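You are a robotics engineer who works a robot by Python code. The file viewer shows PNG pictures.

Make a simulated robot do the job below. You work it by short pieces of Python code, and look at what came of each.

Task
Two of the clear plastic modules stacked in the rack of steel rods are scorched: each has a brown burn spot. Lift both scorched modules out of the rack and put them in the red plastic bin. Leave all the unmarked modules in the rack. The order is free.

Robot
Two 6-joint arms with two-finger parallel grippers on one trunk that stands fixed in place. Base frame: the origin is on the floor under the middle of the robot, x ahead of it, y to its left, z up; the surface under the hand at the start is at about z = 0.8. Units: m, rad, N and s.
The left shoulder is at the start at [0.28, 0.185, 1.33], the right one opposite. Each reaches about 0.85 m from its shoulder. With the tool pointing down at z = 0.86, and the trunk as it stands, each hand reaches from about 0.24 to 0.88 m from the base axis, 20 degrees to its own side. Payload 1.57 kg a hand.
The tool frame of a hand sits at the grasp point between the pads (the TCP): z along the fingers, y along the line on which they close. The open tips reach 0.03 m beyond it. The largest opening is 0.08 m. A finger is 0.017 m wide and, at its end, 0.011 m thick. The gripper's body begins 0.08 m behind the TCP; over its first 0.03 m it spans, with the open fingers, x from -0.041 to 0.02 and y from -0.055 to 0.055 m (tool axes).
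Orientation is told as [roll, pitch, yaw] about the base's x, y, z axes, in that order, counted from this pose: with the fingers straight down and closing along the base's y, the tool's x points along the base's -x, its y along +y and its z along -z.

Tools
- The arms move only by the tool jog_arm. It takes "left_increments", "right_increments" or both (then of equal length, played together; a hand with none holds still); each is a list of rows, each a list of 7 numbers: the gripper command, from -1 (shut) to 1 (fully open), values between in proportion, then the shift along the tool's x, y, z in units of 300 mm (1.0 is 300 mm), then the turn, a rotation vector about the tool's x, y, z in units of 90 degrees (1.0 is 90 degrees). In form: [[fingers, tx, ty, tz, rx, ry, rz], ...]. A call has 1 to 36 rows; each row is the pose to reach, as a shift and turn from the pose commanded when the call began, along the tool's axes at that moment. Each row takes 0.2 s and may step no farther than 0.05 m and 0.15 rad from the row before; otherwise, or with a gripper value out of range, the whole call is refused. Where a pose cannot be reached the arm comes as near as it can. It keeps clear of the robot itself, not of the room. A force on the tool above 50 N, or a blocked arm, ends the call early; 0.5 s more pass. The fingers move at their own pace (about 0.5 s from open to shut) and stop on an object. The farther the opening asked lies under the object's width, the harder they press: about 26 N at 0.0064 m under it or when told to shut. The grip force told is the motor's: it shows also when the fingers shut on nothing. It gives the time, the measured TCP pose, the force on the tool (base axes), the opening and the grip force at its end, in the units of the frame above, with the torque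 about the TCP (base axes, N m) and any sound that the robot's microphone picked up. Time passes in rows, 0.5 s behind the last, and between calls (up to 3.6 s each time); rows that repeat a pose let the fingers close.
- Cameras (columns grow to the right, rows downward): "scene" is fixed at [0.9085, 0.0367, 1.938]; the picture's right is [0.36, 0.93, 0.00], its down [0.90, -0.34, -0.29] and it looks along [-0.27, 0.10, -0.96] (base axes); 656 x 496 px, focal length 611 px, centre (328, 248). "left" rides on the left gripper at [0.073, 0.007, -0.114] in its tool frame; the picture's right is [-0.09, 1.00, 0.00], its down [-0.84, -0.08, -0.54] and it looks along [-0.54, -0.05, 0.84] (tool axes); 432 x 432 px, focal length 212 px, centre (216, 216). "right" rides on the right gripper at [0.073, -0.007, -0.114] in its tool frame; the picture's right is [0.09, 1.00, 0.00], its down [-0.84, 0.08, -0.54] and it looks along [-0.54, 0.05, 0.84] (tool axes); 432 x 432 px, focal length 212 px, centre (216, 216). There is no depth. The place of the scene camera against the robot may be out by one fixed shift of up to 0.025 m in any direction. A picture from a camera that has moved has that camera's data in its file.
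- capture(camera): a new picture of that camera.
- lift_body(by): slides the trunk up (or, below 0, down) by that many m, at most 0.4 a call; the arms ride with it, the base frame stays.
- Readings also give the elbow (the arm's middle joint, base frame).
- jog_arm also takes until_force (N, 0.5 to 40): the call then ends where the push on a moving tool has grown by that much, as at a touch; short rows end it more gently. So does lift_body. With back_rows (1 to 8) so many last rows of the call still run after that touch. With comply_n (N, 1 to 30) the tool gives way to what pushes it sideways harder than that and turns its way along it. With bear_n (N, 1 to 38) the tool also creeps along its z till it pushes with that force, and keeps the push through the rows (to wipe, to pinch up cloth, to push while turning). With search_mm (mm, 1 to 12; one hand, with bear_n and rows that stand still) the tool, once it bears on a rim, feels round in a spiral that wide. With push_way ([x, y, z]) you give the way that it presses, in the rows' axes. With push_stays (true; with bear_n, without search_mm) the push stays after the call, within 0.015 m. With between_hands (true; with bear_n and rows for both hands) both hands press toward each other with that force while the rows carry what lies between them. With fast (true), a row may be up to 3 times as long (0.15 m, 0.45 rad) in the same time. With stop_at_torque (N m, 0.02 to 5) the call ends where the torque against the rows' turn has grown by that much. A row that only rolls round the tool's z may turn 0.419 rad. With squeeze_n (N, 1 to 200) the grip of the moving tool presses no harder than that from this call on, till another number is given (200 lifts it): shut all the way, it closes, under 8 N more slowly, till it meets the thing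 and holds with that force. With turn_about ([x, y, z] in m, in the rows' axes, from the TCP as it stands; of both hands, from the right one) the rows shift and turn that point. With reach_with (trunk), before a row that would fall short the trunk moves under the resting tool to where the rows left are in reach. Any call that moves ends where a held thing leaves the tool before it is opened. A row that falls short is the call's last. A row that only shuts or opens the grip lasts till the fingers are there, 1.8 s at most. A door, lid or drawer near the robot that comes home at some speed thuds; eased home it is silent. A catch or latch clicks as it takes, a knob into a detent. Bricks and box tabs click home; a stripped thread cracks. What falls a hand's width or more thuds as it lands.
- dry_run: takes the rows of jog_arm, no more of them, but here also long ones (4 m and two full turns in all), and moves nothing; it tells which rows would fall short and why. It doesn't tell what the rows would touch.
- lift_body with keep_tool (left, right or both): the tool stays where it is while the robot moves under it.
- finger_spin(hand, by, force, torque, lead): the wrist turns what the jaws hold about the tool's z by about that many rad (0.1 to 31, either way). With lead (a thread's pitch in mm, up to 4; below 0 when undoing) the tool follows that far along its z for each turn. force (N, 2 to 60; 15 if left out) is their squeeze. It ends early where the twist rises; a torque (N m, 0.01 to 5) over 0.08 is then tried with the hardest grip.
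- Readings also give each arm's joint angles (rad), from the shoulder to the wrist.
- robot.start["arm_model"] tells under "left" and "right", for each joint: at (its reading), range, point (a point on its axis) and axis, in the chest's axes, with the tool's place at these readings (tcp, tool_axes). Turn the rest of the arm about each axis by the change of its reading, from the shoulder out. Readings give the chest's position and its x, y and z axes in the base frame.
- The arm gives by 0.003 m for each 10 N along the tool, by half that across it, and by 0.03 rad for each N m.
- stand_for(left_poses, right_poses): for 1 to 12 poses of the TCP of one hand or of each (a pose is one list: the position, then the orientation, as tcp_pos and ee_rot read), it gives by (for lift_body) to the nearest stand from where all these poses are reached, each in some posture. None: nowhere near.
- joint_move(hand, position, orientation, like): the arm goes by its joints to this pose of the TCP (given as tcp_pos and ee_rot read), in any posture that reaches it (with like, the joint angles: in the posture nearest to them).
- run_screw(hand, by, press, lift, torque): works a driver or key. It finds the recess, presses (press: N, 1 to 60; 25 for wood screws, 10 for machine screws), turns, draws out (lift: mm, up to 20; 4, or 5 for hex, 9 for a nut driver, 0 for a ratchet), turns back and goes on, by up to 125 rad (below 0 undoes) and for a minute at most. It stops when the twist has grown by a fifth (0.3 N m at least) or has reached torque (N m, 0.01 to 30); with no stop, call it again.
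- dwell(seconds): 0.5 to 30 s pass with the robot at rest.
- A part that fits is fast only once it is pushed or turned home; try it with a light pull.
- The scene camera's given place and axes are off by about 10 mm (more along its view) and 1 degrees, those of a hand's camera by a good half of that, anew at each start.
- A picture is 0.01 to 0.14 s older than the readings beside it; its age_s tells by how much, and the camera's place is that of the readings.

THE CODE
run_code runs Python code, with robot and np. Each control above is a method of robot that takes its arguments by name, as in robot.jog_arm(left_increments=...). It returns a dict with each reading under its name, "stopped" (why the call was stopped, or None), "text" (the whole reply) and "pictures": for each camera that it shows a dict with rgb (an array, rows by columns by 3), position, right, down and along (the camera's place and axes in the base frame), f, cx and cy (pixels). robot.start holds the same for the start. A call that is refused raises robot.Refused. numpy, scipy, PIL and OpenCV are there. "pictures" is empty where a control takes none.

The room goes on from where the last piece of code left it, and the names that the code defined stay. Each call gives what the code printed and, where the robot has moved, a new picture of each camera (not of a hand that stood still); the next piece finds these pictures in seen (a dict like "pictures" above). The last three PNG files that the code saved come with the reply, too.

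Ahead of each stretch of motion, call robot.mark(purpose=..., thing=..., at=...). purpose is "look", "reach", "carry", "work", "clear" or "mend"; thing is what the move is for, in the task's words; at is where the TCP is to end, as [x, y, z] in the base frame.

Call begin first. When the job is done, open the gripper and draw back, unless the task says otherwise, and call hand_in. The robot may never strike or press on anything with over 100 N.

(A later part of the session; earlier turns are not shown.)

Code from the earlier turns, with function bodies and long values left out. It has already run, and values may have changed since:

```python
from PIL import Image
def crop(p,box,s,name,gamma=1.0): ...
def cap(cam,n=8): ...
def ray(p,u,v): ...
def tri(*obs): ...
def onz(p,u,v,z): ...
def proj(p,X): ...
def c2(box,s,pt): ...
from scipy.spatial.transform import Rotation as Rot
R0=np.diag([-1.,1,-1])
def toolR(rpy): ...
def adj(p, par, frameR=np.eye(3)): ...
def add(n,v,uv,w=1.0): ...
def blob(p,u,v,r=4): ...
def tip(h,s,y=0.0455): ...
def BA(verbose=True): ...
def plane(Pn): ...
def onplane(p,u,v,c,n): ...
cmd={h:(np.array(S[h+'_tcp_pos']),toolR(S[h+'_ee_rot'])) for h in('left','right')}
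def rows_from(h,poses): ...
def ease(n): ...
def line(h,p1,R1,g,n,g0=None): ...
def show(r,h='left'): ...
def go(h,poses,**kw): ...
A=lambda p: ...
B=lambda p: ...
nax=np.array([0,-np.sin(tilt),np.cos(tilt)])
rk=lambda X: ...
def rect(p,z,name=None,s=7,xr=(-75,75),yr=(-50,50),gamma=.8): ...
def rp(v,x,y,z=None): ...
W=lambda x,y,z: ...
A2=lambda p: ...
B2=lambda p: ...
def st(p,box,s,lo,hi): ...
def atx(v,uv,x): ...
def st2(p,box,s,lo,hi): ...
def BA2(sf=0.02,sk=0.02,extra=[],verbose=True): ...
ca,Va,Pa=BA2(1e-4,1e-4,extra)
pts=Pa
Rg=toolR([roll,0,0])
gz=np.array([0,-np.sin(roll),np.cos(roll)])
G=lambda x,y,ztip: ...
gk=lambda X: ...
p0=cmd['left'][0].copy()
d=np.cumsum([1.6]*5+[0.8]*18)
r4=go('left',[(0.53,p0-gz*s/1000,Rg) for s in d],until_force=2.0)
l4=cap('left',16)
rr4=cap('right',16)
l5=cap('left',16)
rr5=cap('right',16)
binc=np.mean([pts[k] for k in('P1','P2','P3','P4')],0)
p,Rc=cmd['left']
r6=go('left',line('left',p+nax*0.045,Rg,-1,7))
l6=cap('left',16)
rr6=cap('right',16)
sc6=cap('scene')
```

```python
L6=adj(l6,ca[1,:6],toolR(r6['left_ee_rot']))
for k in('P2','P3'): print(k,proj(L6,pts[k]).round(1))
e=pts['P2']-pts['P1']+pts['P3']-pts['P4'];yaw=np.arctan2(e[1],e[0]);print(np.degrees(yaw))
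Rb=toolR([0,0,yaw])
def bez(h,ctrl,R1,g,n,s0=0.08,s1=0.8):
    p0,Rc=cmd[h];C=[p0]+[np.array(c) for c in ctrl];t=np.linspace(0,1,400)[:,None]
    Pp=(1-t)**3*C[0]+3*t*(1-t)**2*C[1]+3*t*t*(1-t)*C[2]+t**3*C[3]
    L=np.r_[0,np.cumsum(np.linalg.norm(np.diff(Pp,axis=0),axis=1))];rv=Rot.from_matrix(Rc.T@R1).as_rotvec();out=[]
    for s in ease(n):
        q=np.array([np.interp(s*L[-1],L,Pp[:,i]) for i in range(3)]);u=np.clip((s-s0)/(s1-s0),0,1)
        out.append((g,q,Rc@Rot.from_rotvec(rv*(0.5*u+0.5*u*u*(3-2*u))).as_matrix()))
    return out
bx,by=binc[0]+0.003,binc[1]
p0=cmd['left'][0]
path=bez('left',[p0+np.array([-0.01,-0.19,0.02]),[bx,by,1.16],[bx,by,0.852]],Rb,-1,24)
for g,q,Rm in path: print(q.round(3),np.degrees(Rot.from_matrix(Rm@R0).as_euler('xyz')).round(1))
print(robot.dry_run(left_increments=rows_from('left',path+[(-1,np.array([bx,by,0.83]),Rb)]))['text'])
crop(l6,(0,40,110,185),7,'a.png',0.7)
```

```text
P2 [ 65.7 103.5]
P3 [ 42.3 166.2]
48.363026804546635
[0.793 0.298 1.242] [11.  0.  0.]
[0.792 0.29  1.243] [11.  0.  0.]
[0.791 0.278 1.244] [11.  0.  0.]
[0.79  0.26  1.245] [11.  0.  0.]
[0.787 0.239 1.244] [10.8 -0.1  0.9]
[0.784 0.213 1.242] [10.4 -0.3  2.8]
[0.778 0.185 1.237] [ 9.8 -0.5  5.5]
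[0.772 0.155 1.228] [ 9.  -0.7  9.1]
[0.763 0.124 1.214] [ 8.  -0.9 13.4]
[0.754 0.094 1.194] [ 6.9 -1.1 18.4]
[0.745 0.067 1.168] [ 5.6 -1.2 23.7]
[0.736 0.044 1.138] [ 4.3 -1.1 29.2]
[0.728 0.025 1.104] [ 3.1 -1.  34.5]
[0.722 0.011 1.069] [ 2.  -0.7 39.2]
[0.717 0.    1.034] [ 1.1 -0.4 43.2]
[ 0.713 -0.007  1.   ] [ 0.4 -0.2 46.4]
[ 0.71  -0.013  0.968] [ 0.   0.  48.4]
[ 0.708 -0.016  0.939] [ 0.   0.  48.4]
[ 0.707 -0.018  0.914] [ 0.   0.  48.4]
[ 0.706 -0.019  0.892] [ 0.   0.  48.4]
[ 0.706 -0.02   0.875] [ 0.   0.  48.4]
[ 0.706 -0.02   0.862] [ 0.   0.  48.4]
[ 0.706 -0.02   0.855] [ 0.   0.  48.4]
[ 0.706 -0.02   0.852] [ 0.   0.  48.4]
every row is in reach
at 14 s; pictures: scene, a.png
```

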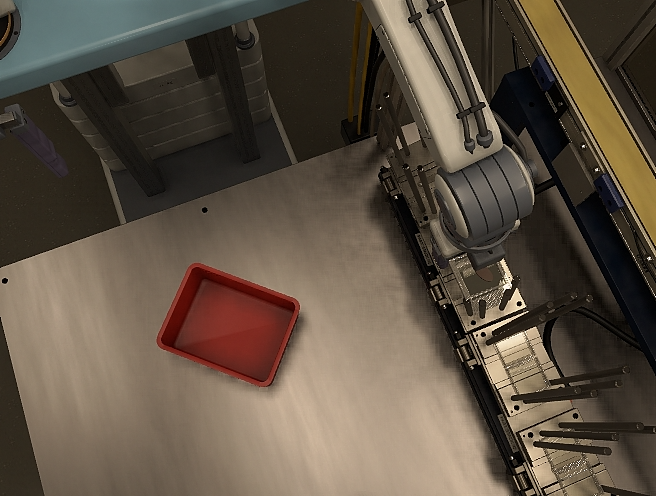

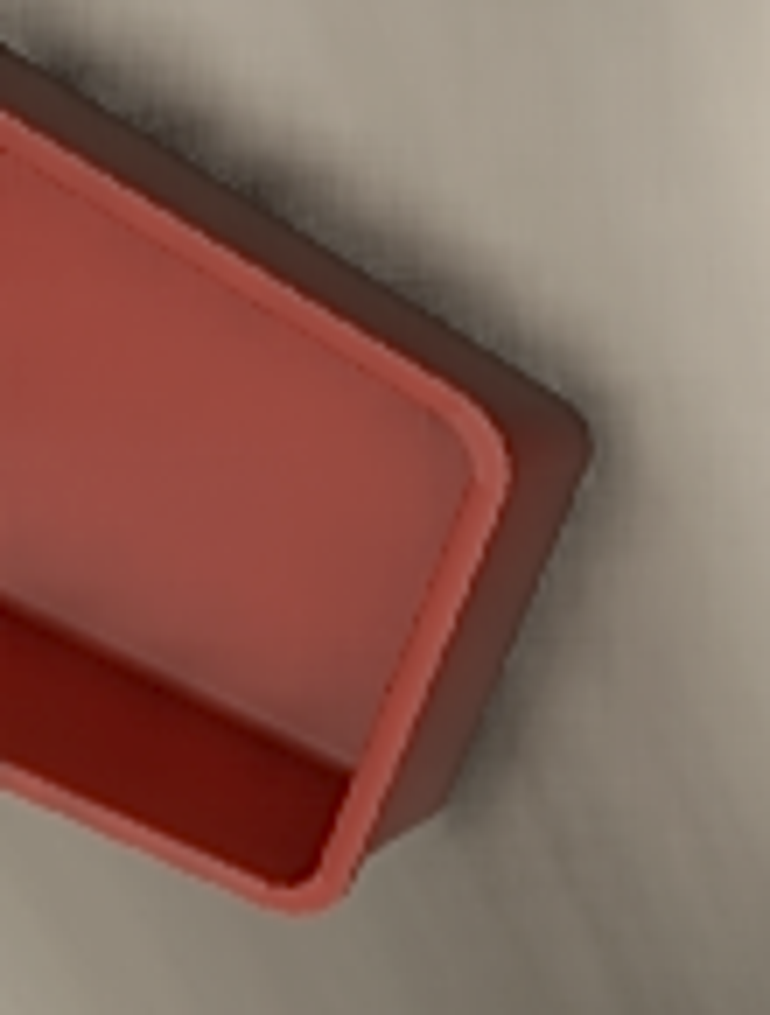

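```python
r7=go('left',path)
l7=cap('left',8);sc7=cap('scene',12);rr7=cap('right',12)
crop(sc7,(420,190,550,340),7,'a.png',1.0)
crop(l7,(146,110,296,290),6,'b.png',0.7)
```

```text
clock: 19.0
left_tcp_pos: [0.706, -0.0195, 0.8529]
left_ee_rot: [0.0, 0.001, 0.843]
left_ft_force: [0.6, -0.4, -0.3]
left_moment: [0.0, -0.05, 0.02]
left_width: 0.0542
left_finger_force: 8.7
left_joint angles: [-0.449, 1.445, 0.0, 1.316, 0.0, 0.38, 1.288]
left_elbow: [0.5779, 0.044, 1.3368]
right_tcp_pos: [0.5937, -0.1333, 1.3941]
right_ee_rot: [-0.001, 0.0, 0.001]
right_ft_force: [0.7, -0.9, -0.3]
right_moment: [0.01, 0.01, 0.02]
right_width: 0.0797
right_finger_force: 0.0
right_joint angles: [-0.166, -0.023, 0.0, 1.854, 0.0, 1.311, 0.166]
right_elbow: [0.3066, -0.1822, 1.6601]
left joints allow a turn about the tool's z of: [4.189, -1.745]
trunk travel left (down, up): [-0.925, 0.065]
chest position: [0.2794, 0.0004, 1.3307]
chest axes: [[1.0, 0.0, -0.0001], [0.0, 1.0, 0.0], [0.0001, 0.0, 1.0]]
at 19 s; pictures: scene, left, a.png, b.png
```

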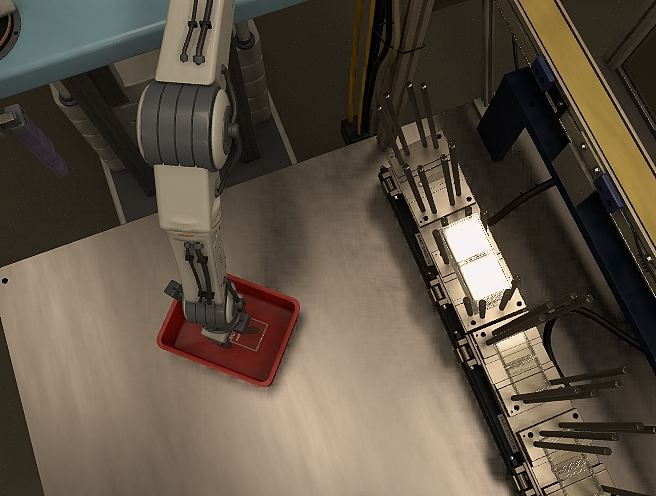

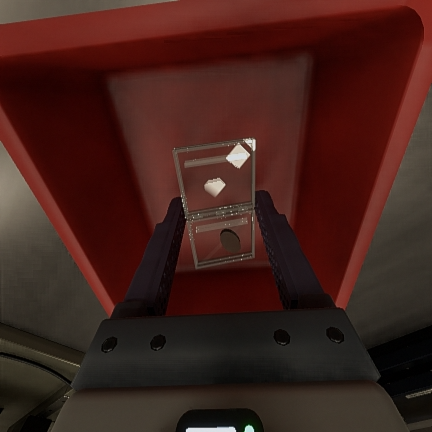

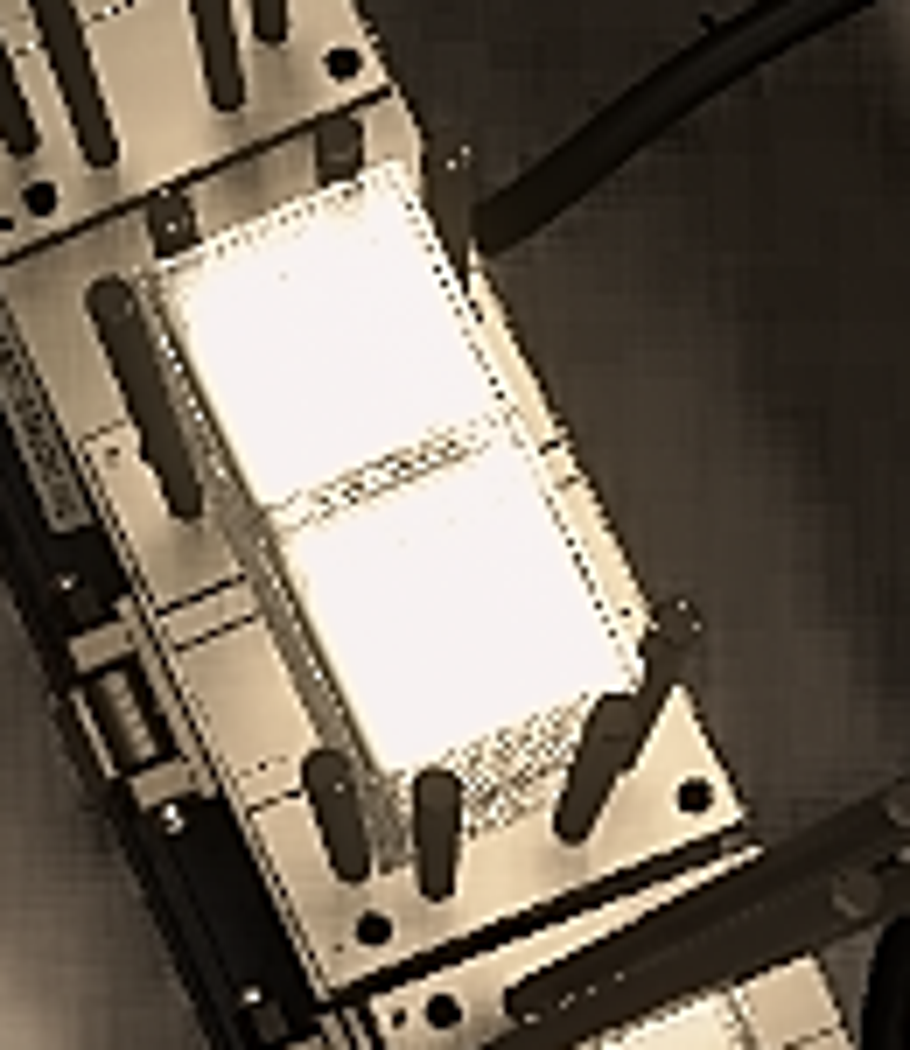

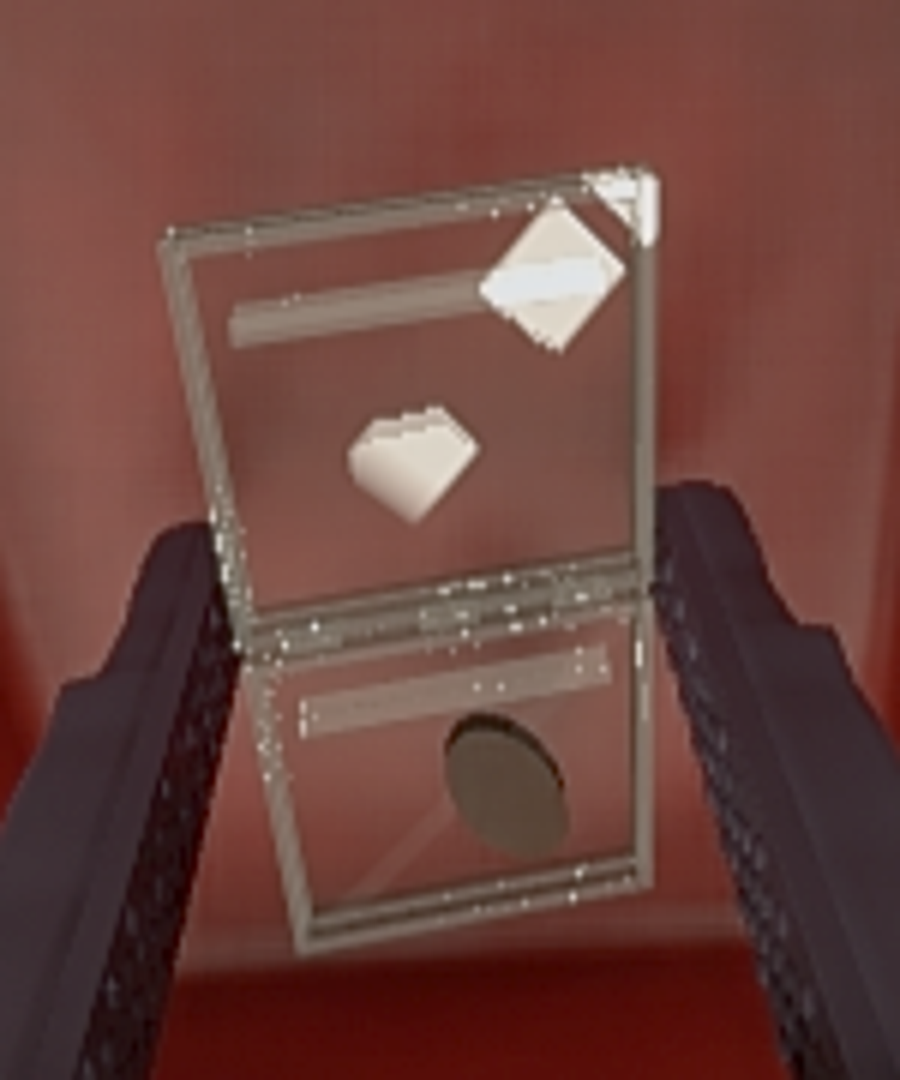

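```python
p0=cmd['left'][0].copy()
d=np.cumsum([2.5]*4+[1.0]*20)
r8=go('left',[(-1,p0-np.array([0,0,s/1000]),Rb) for s in d],until_force=1.8)
l8=cap('left',8)
crop(l8,(146,110,296,290),6,'b.png',0.7)
```

```text
clock: 22.5
left_tcp_pos: [0.7034, -0.0205, 0.8348]
left_ee_rot: [0.002, 0.001, 0.843]
left_ft_force: [0.3, 0.6, 0.8]
left_moment: [0.0, 0.05, -0.02]
left_width: 0.0542
left_finger_force: 8.7
left_joint angles: [-0.45, 1.501, 0.0, 1.262, 0.0, 0.379, 1.29]
left_elbow: [0.5778, 0.042, 1.3175]
right_tcp_pos: [0.5937, -0.1333, 1.3941]
right_ee_rot: [-0.001, 0.0, 0.001]
right_ft_force: [0.4, 0.2, -0.1]
right_moment: [0.06, 0.0, 0.02]
right_width: 0.0797
right_finger_force: 0.2
right_joint angles: [-0.166, -0.023, 0.0, 1.854, 0.0, 1.311, 0.166]
right_elbow: [0.3066, -0.1822, 1.6601]
left joints allow a turn about the tool's z of: [4.189, -1.745]
trunk travel left (down, up): [-0.925, 0.065]
chest position: [0.2794, 0.0004, 1.3307]
chest axes: [[1.0, 0.0, -0.0001], [0.0, 1.0, 0.0], [0.0001, 0.0, 1.0]]
stopped in row 15 (left hand): the force on the tool changed by as much as was asked; the commanded pose now lies on the row's line, as far along as the tool got
at 22 s; pictures: scene, left, b.png
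```

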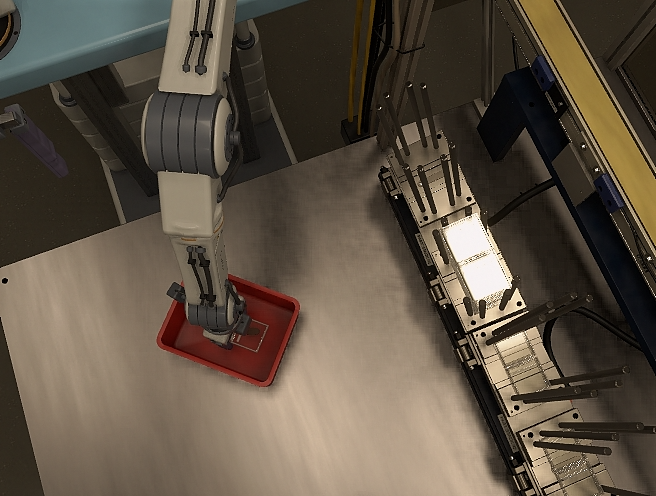

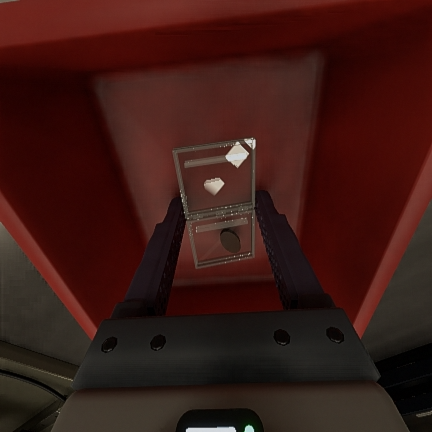

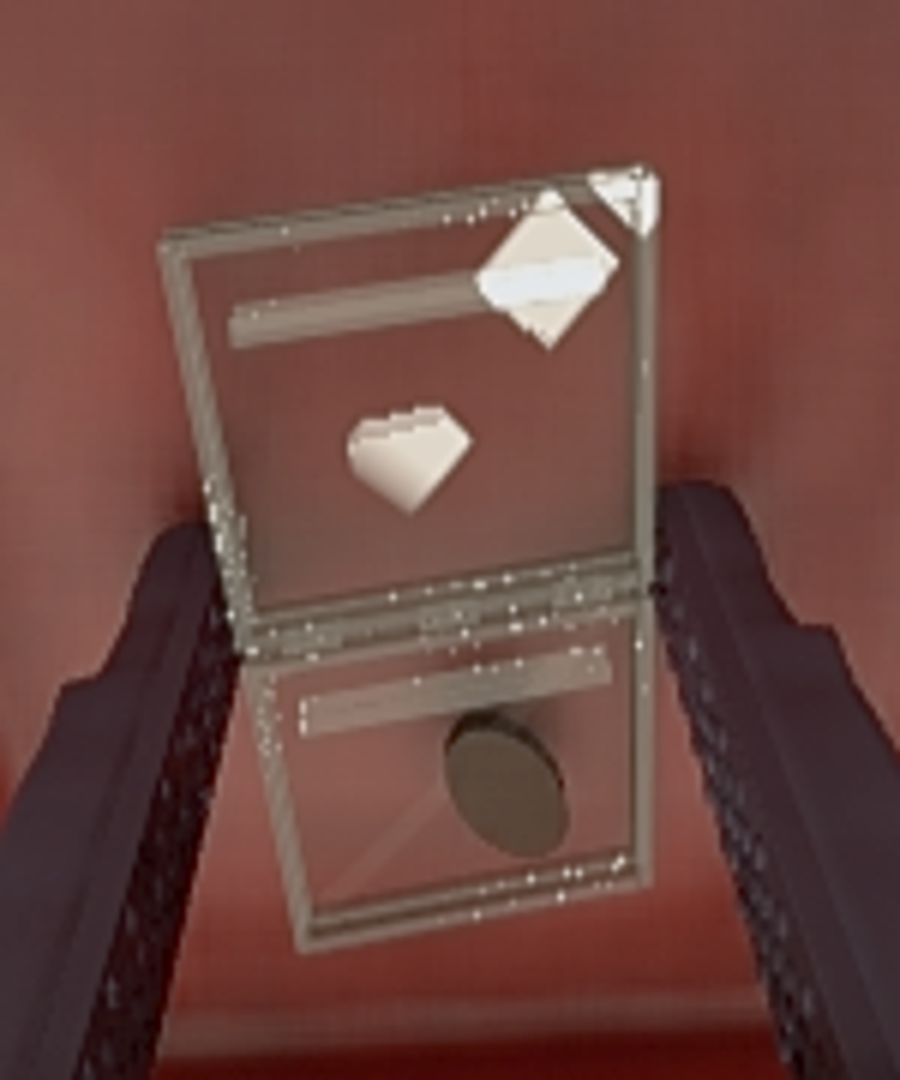

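```python
p0=cmd['left'][0].copy(); cmd['left']=(p0,Rb)
robot.mark(purpose='clear',thing='both scorched modules in the red bin',at=(p0+[0,0,0.18]).round(3).tolist())
poses=[(0.7,p0,Rb)]*3+[(0.7 if s<0.5 else 1.0,p0+np.array([0,0,0.18*s]),Rb) for s in ease(9)]
r9=go('left',poses)
l9=cap('left',12);sc9=cap('scene',12);rr9=cap('right',20)
crop(l9,(166,80,276,200),9,'a.png',0.7)
crop(rr9,(372,195,432,290),12,'b.png',0.8)
crop(sc9,(140,245,320,405),5,'c.png',0.7)
```

```text
clock: 25.6
left_tcp_pos: [0.7033, -0.0183, 1.0132]
left_ee_rot: [-0.002, -0.001, 0.84]
left_ft_force: [0.9, -0.3, -0.3]
left_moment: [0.0, -0.02, 0.0]
left_width: 0.0803
left_finger_force: 0.1
left_joint angles: [-0.449, 1.005, 0.0, 1.628, 0.0, 0.506, 1.288]
left_elbow: [0.5453, 0.056, 1.474]
right_tcp_pos: [0.5937, -0.1333, 1.3941]
right_ee_rot: [-0.001, 0.0, 0.001]
right_ft_force: [-0.1, -0.4, 0.5]
right_moment: [-0.01, 0.01, -0.01]
right_width: 0.0797
right_finger_force: 0.1
right_joint angles: [-0.166, -0.023, 0.0, 1.854, 0.0, 1.311, 0.166]
right_elbow: [0.3066, -0.1822, 1.6601]
left joints allow a turn about the tool's z of: [4.189, -1.745]
trunk travel left (down, up): [-0.925, 0.065]
chest position: [0.2794, 0.0004, 1.3307]
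chest axes: [[1.0, 0.0, -0.0001], [0.0, 1.0, 0.0], [0.0001, 0.0, 1.0]]
at 26 s; pictures: scene, left, a.png, b.png, c.png
```

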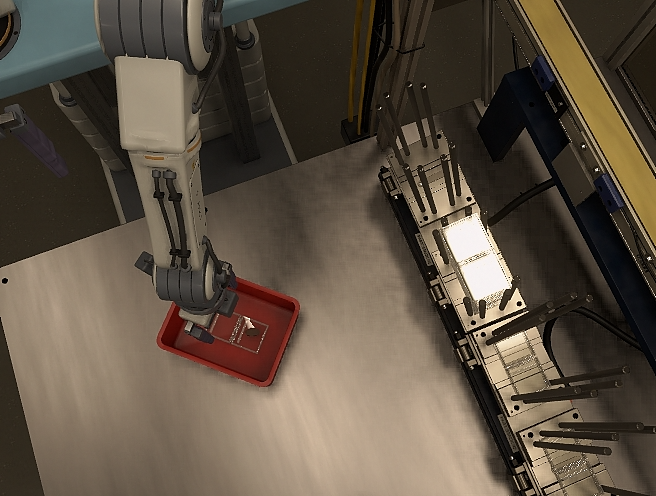

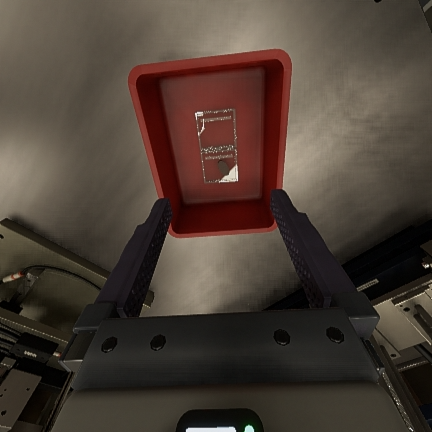

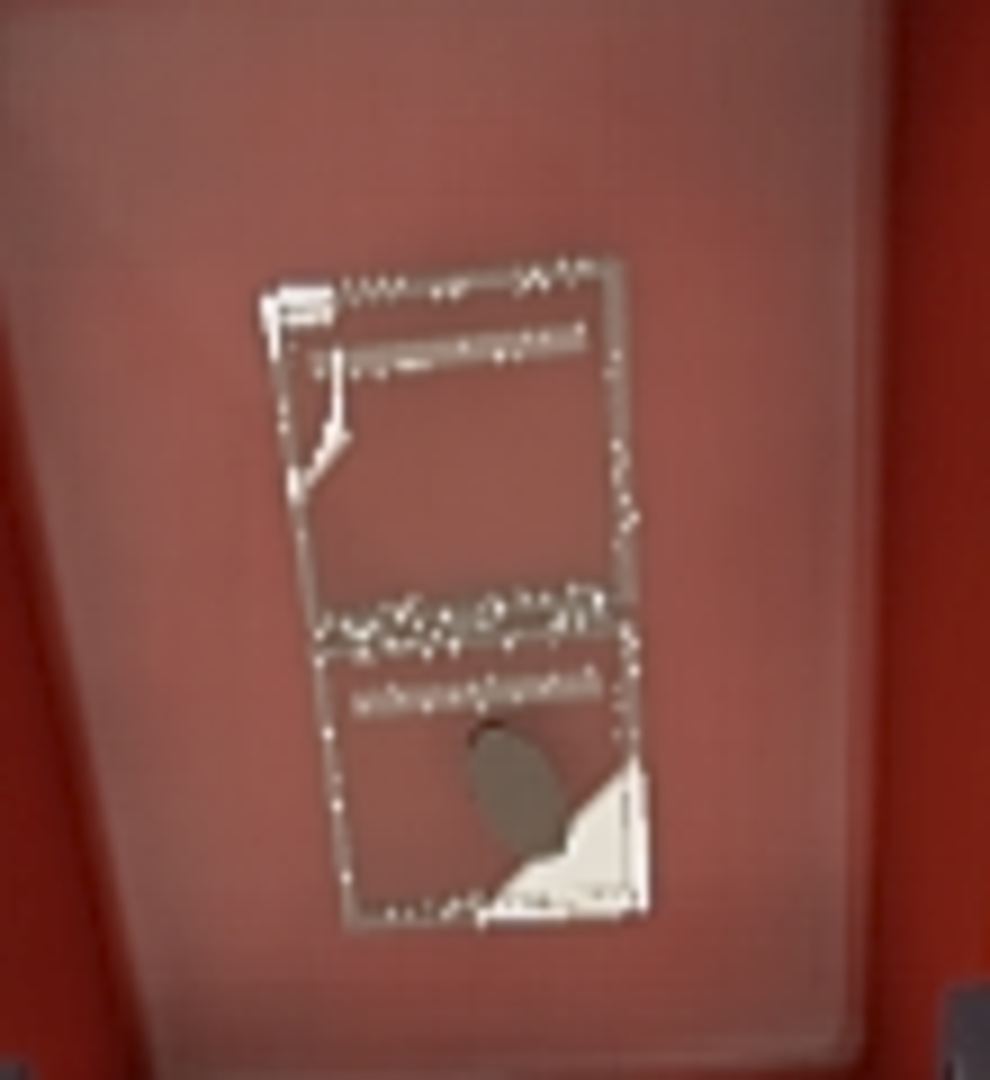

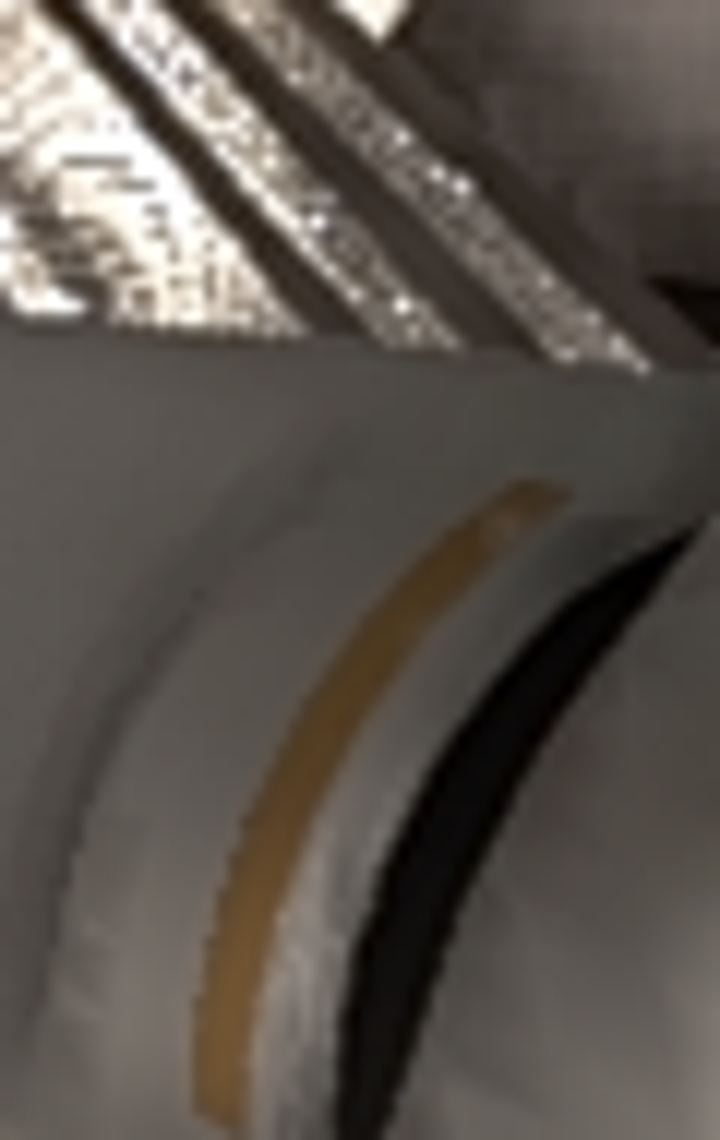

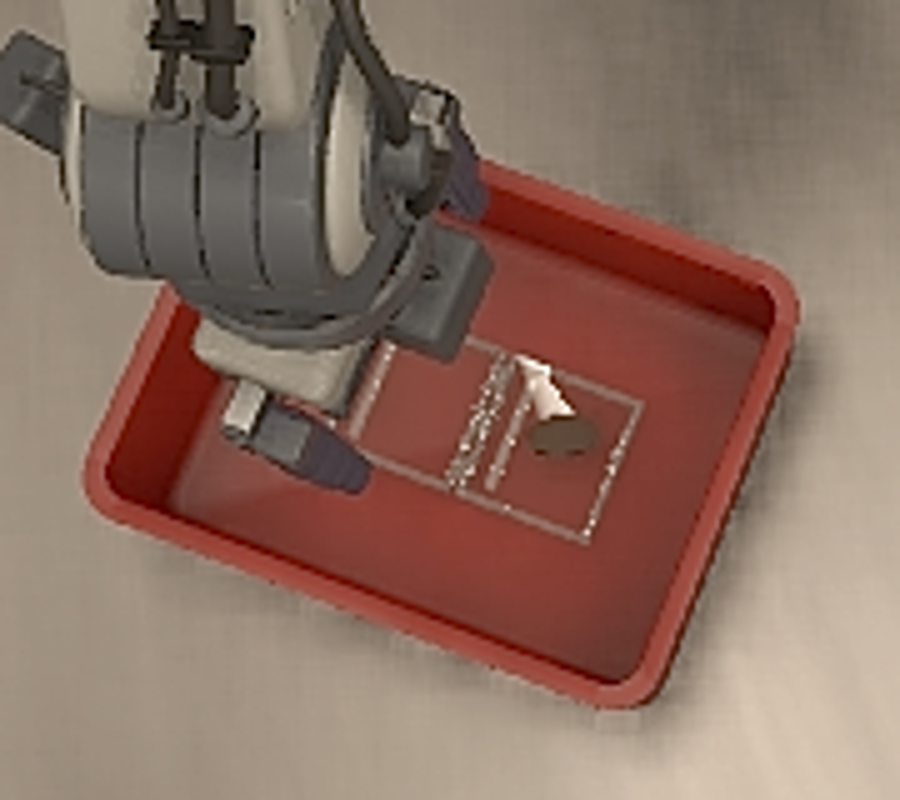

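```python
Image.fromarray(np.vstack([np.hstack([st(l,(214,222,250,258),13,0,140) for l in(l4,l5)]),np.hstack([st(l,(232,240,268,276),13,0,160) for l in(l4,l5)])])).save('a.png')
crop(rr7,(352,170,432,300),9,'b.png',0.8)
Image.fromarray(np.hstack([st(sc6,(450,245,530,325),8,0,200),st(sc9,(432,205,532,325),8,150,255)[:640]])).save('c.png')
print(proj(adj(l6,ca[1,:6],toolR(r6['left_ee_rot'])),W(29,5,-12)))
```

```text
[239.80000299 207.26600913]
at 26 s; pictures: a.png, b.png, c.png
```

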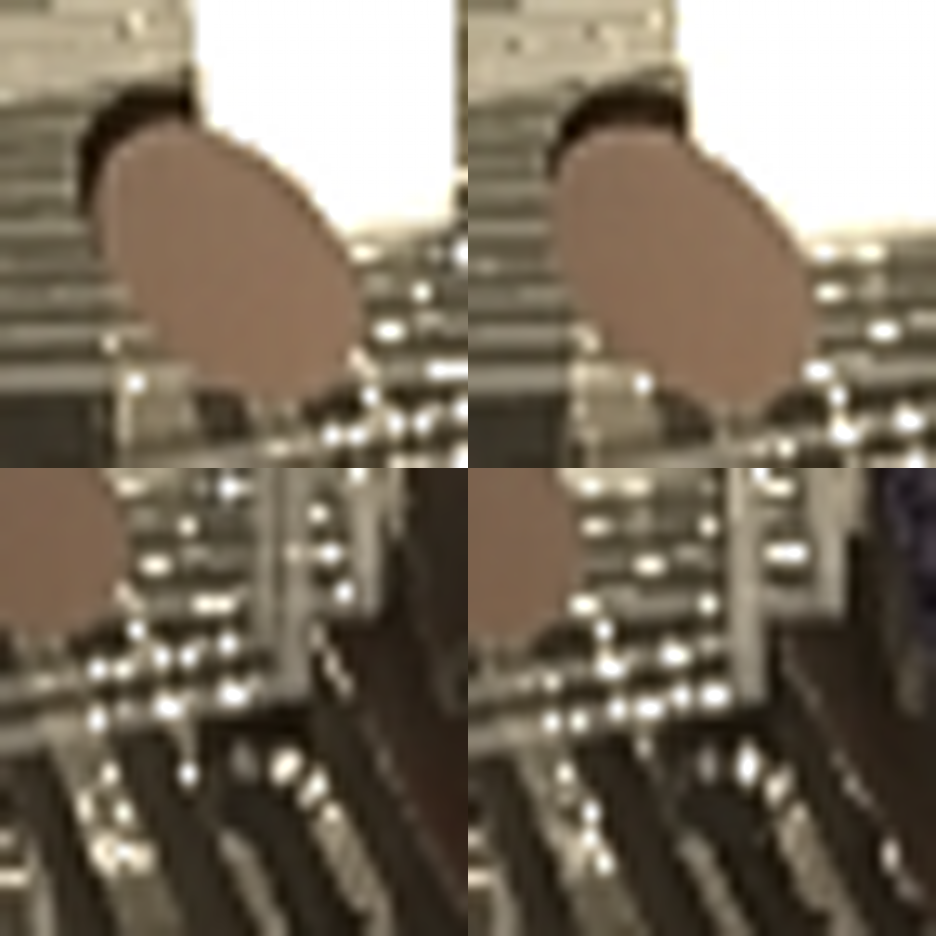

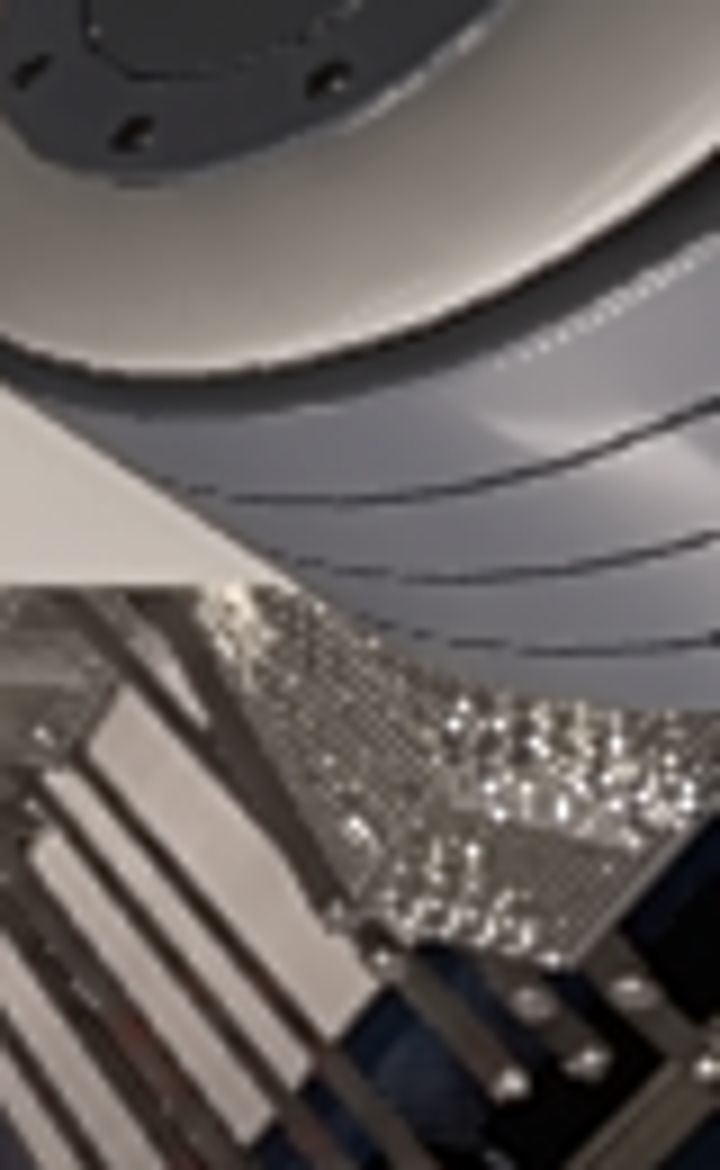

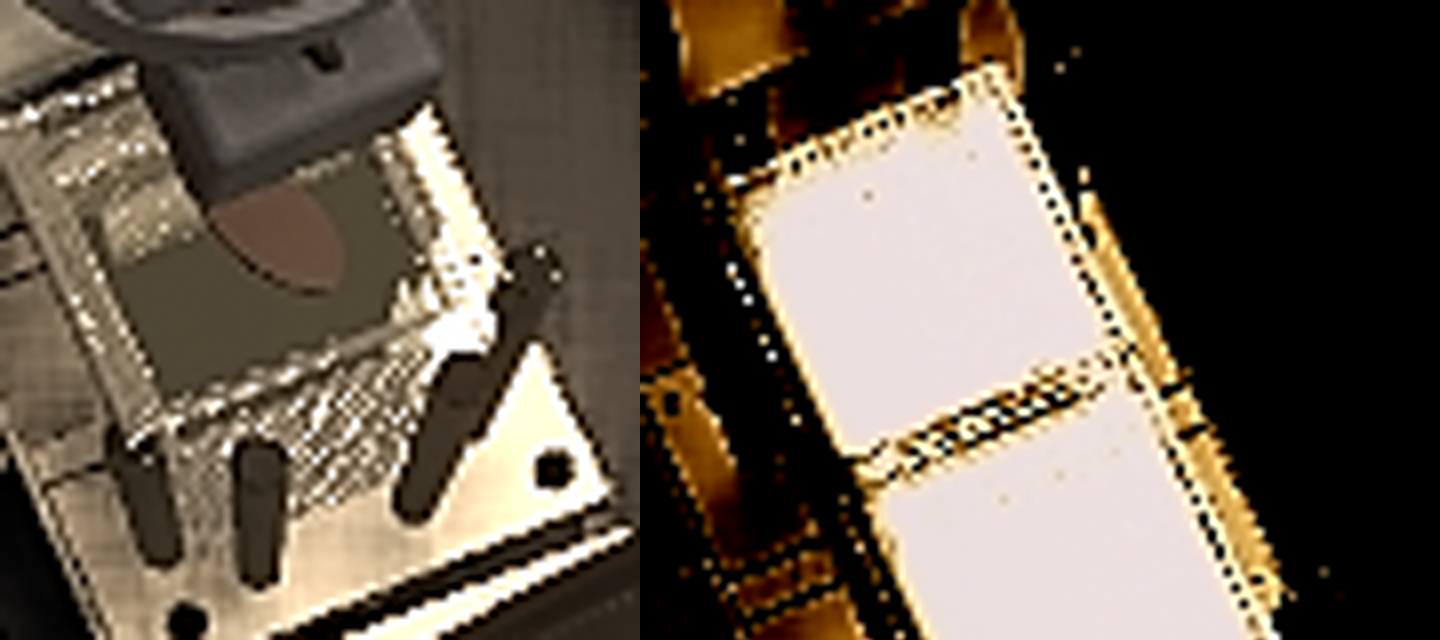

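Request:
hand_in()

```text
Handed in.
```

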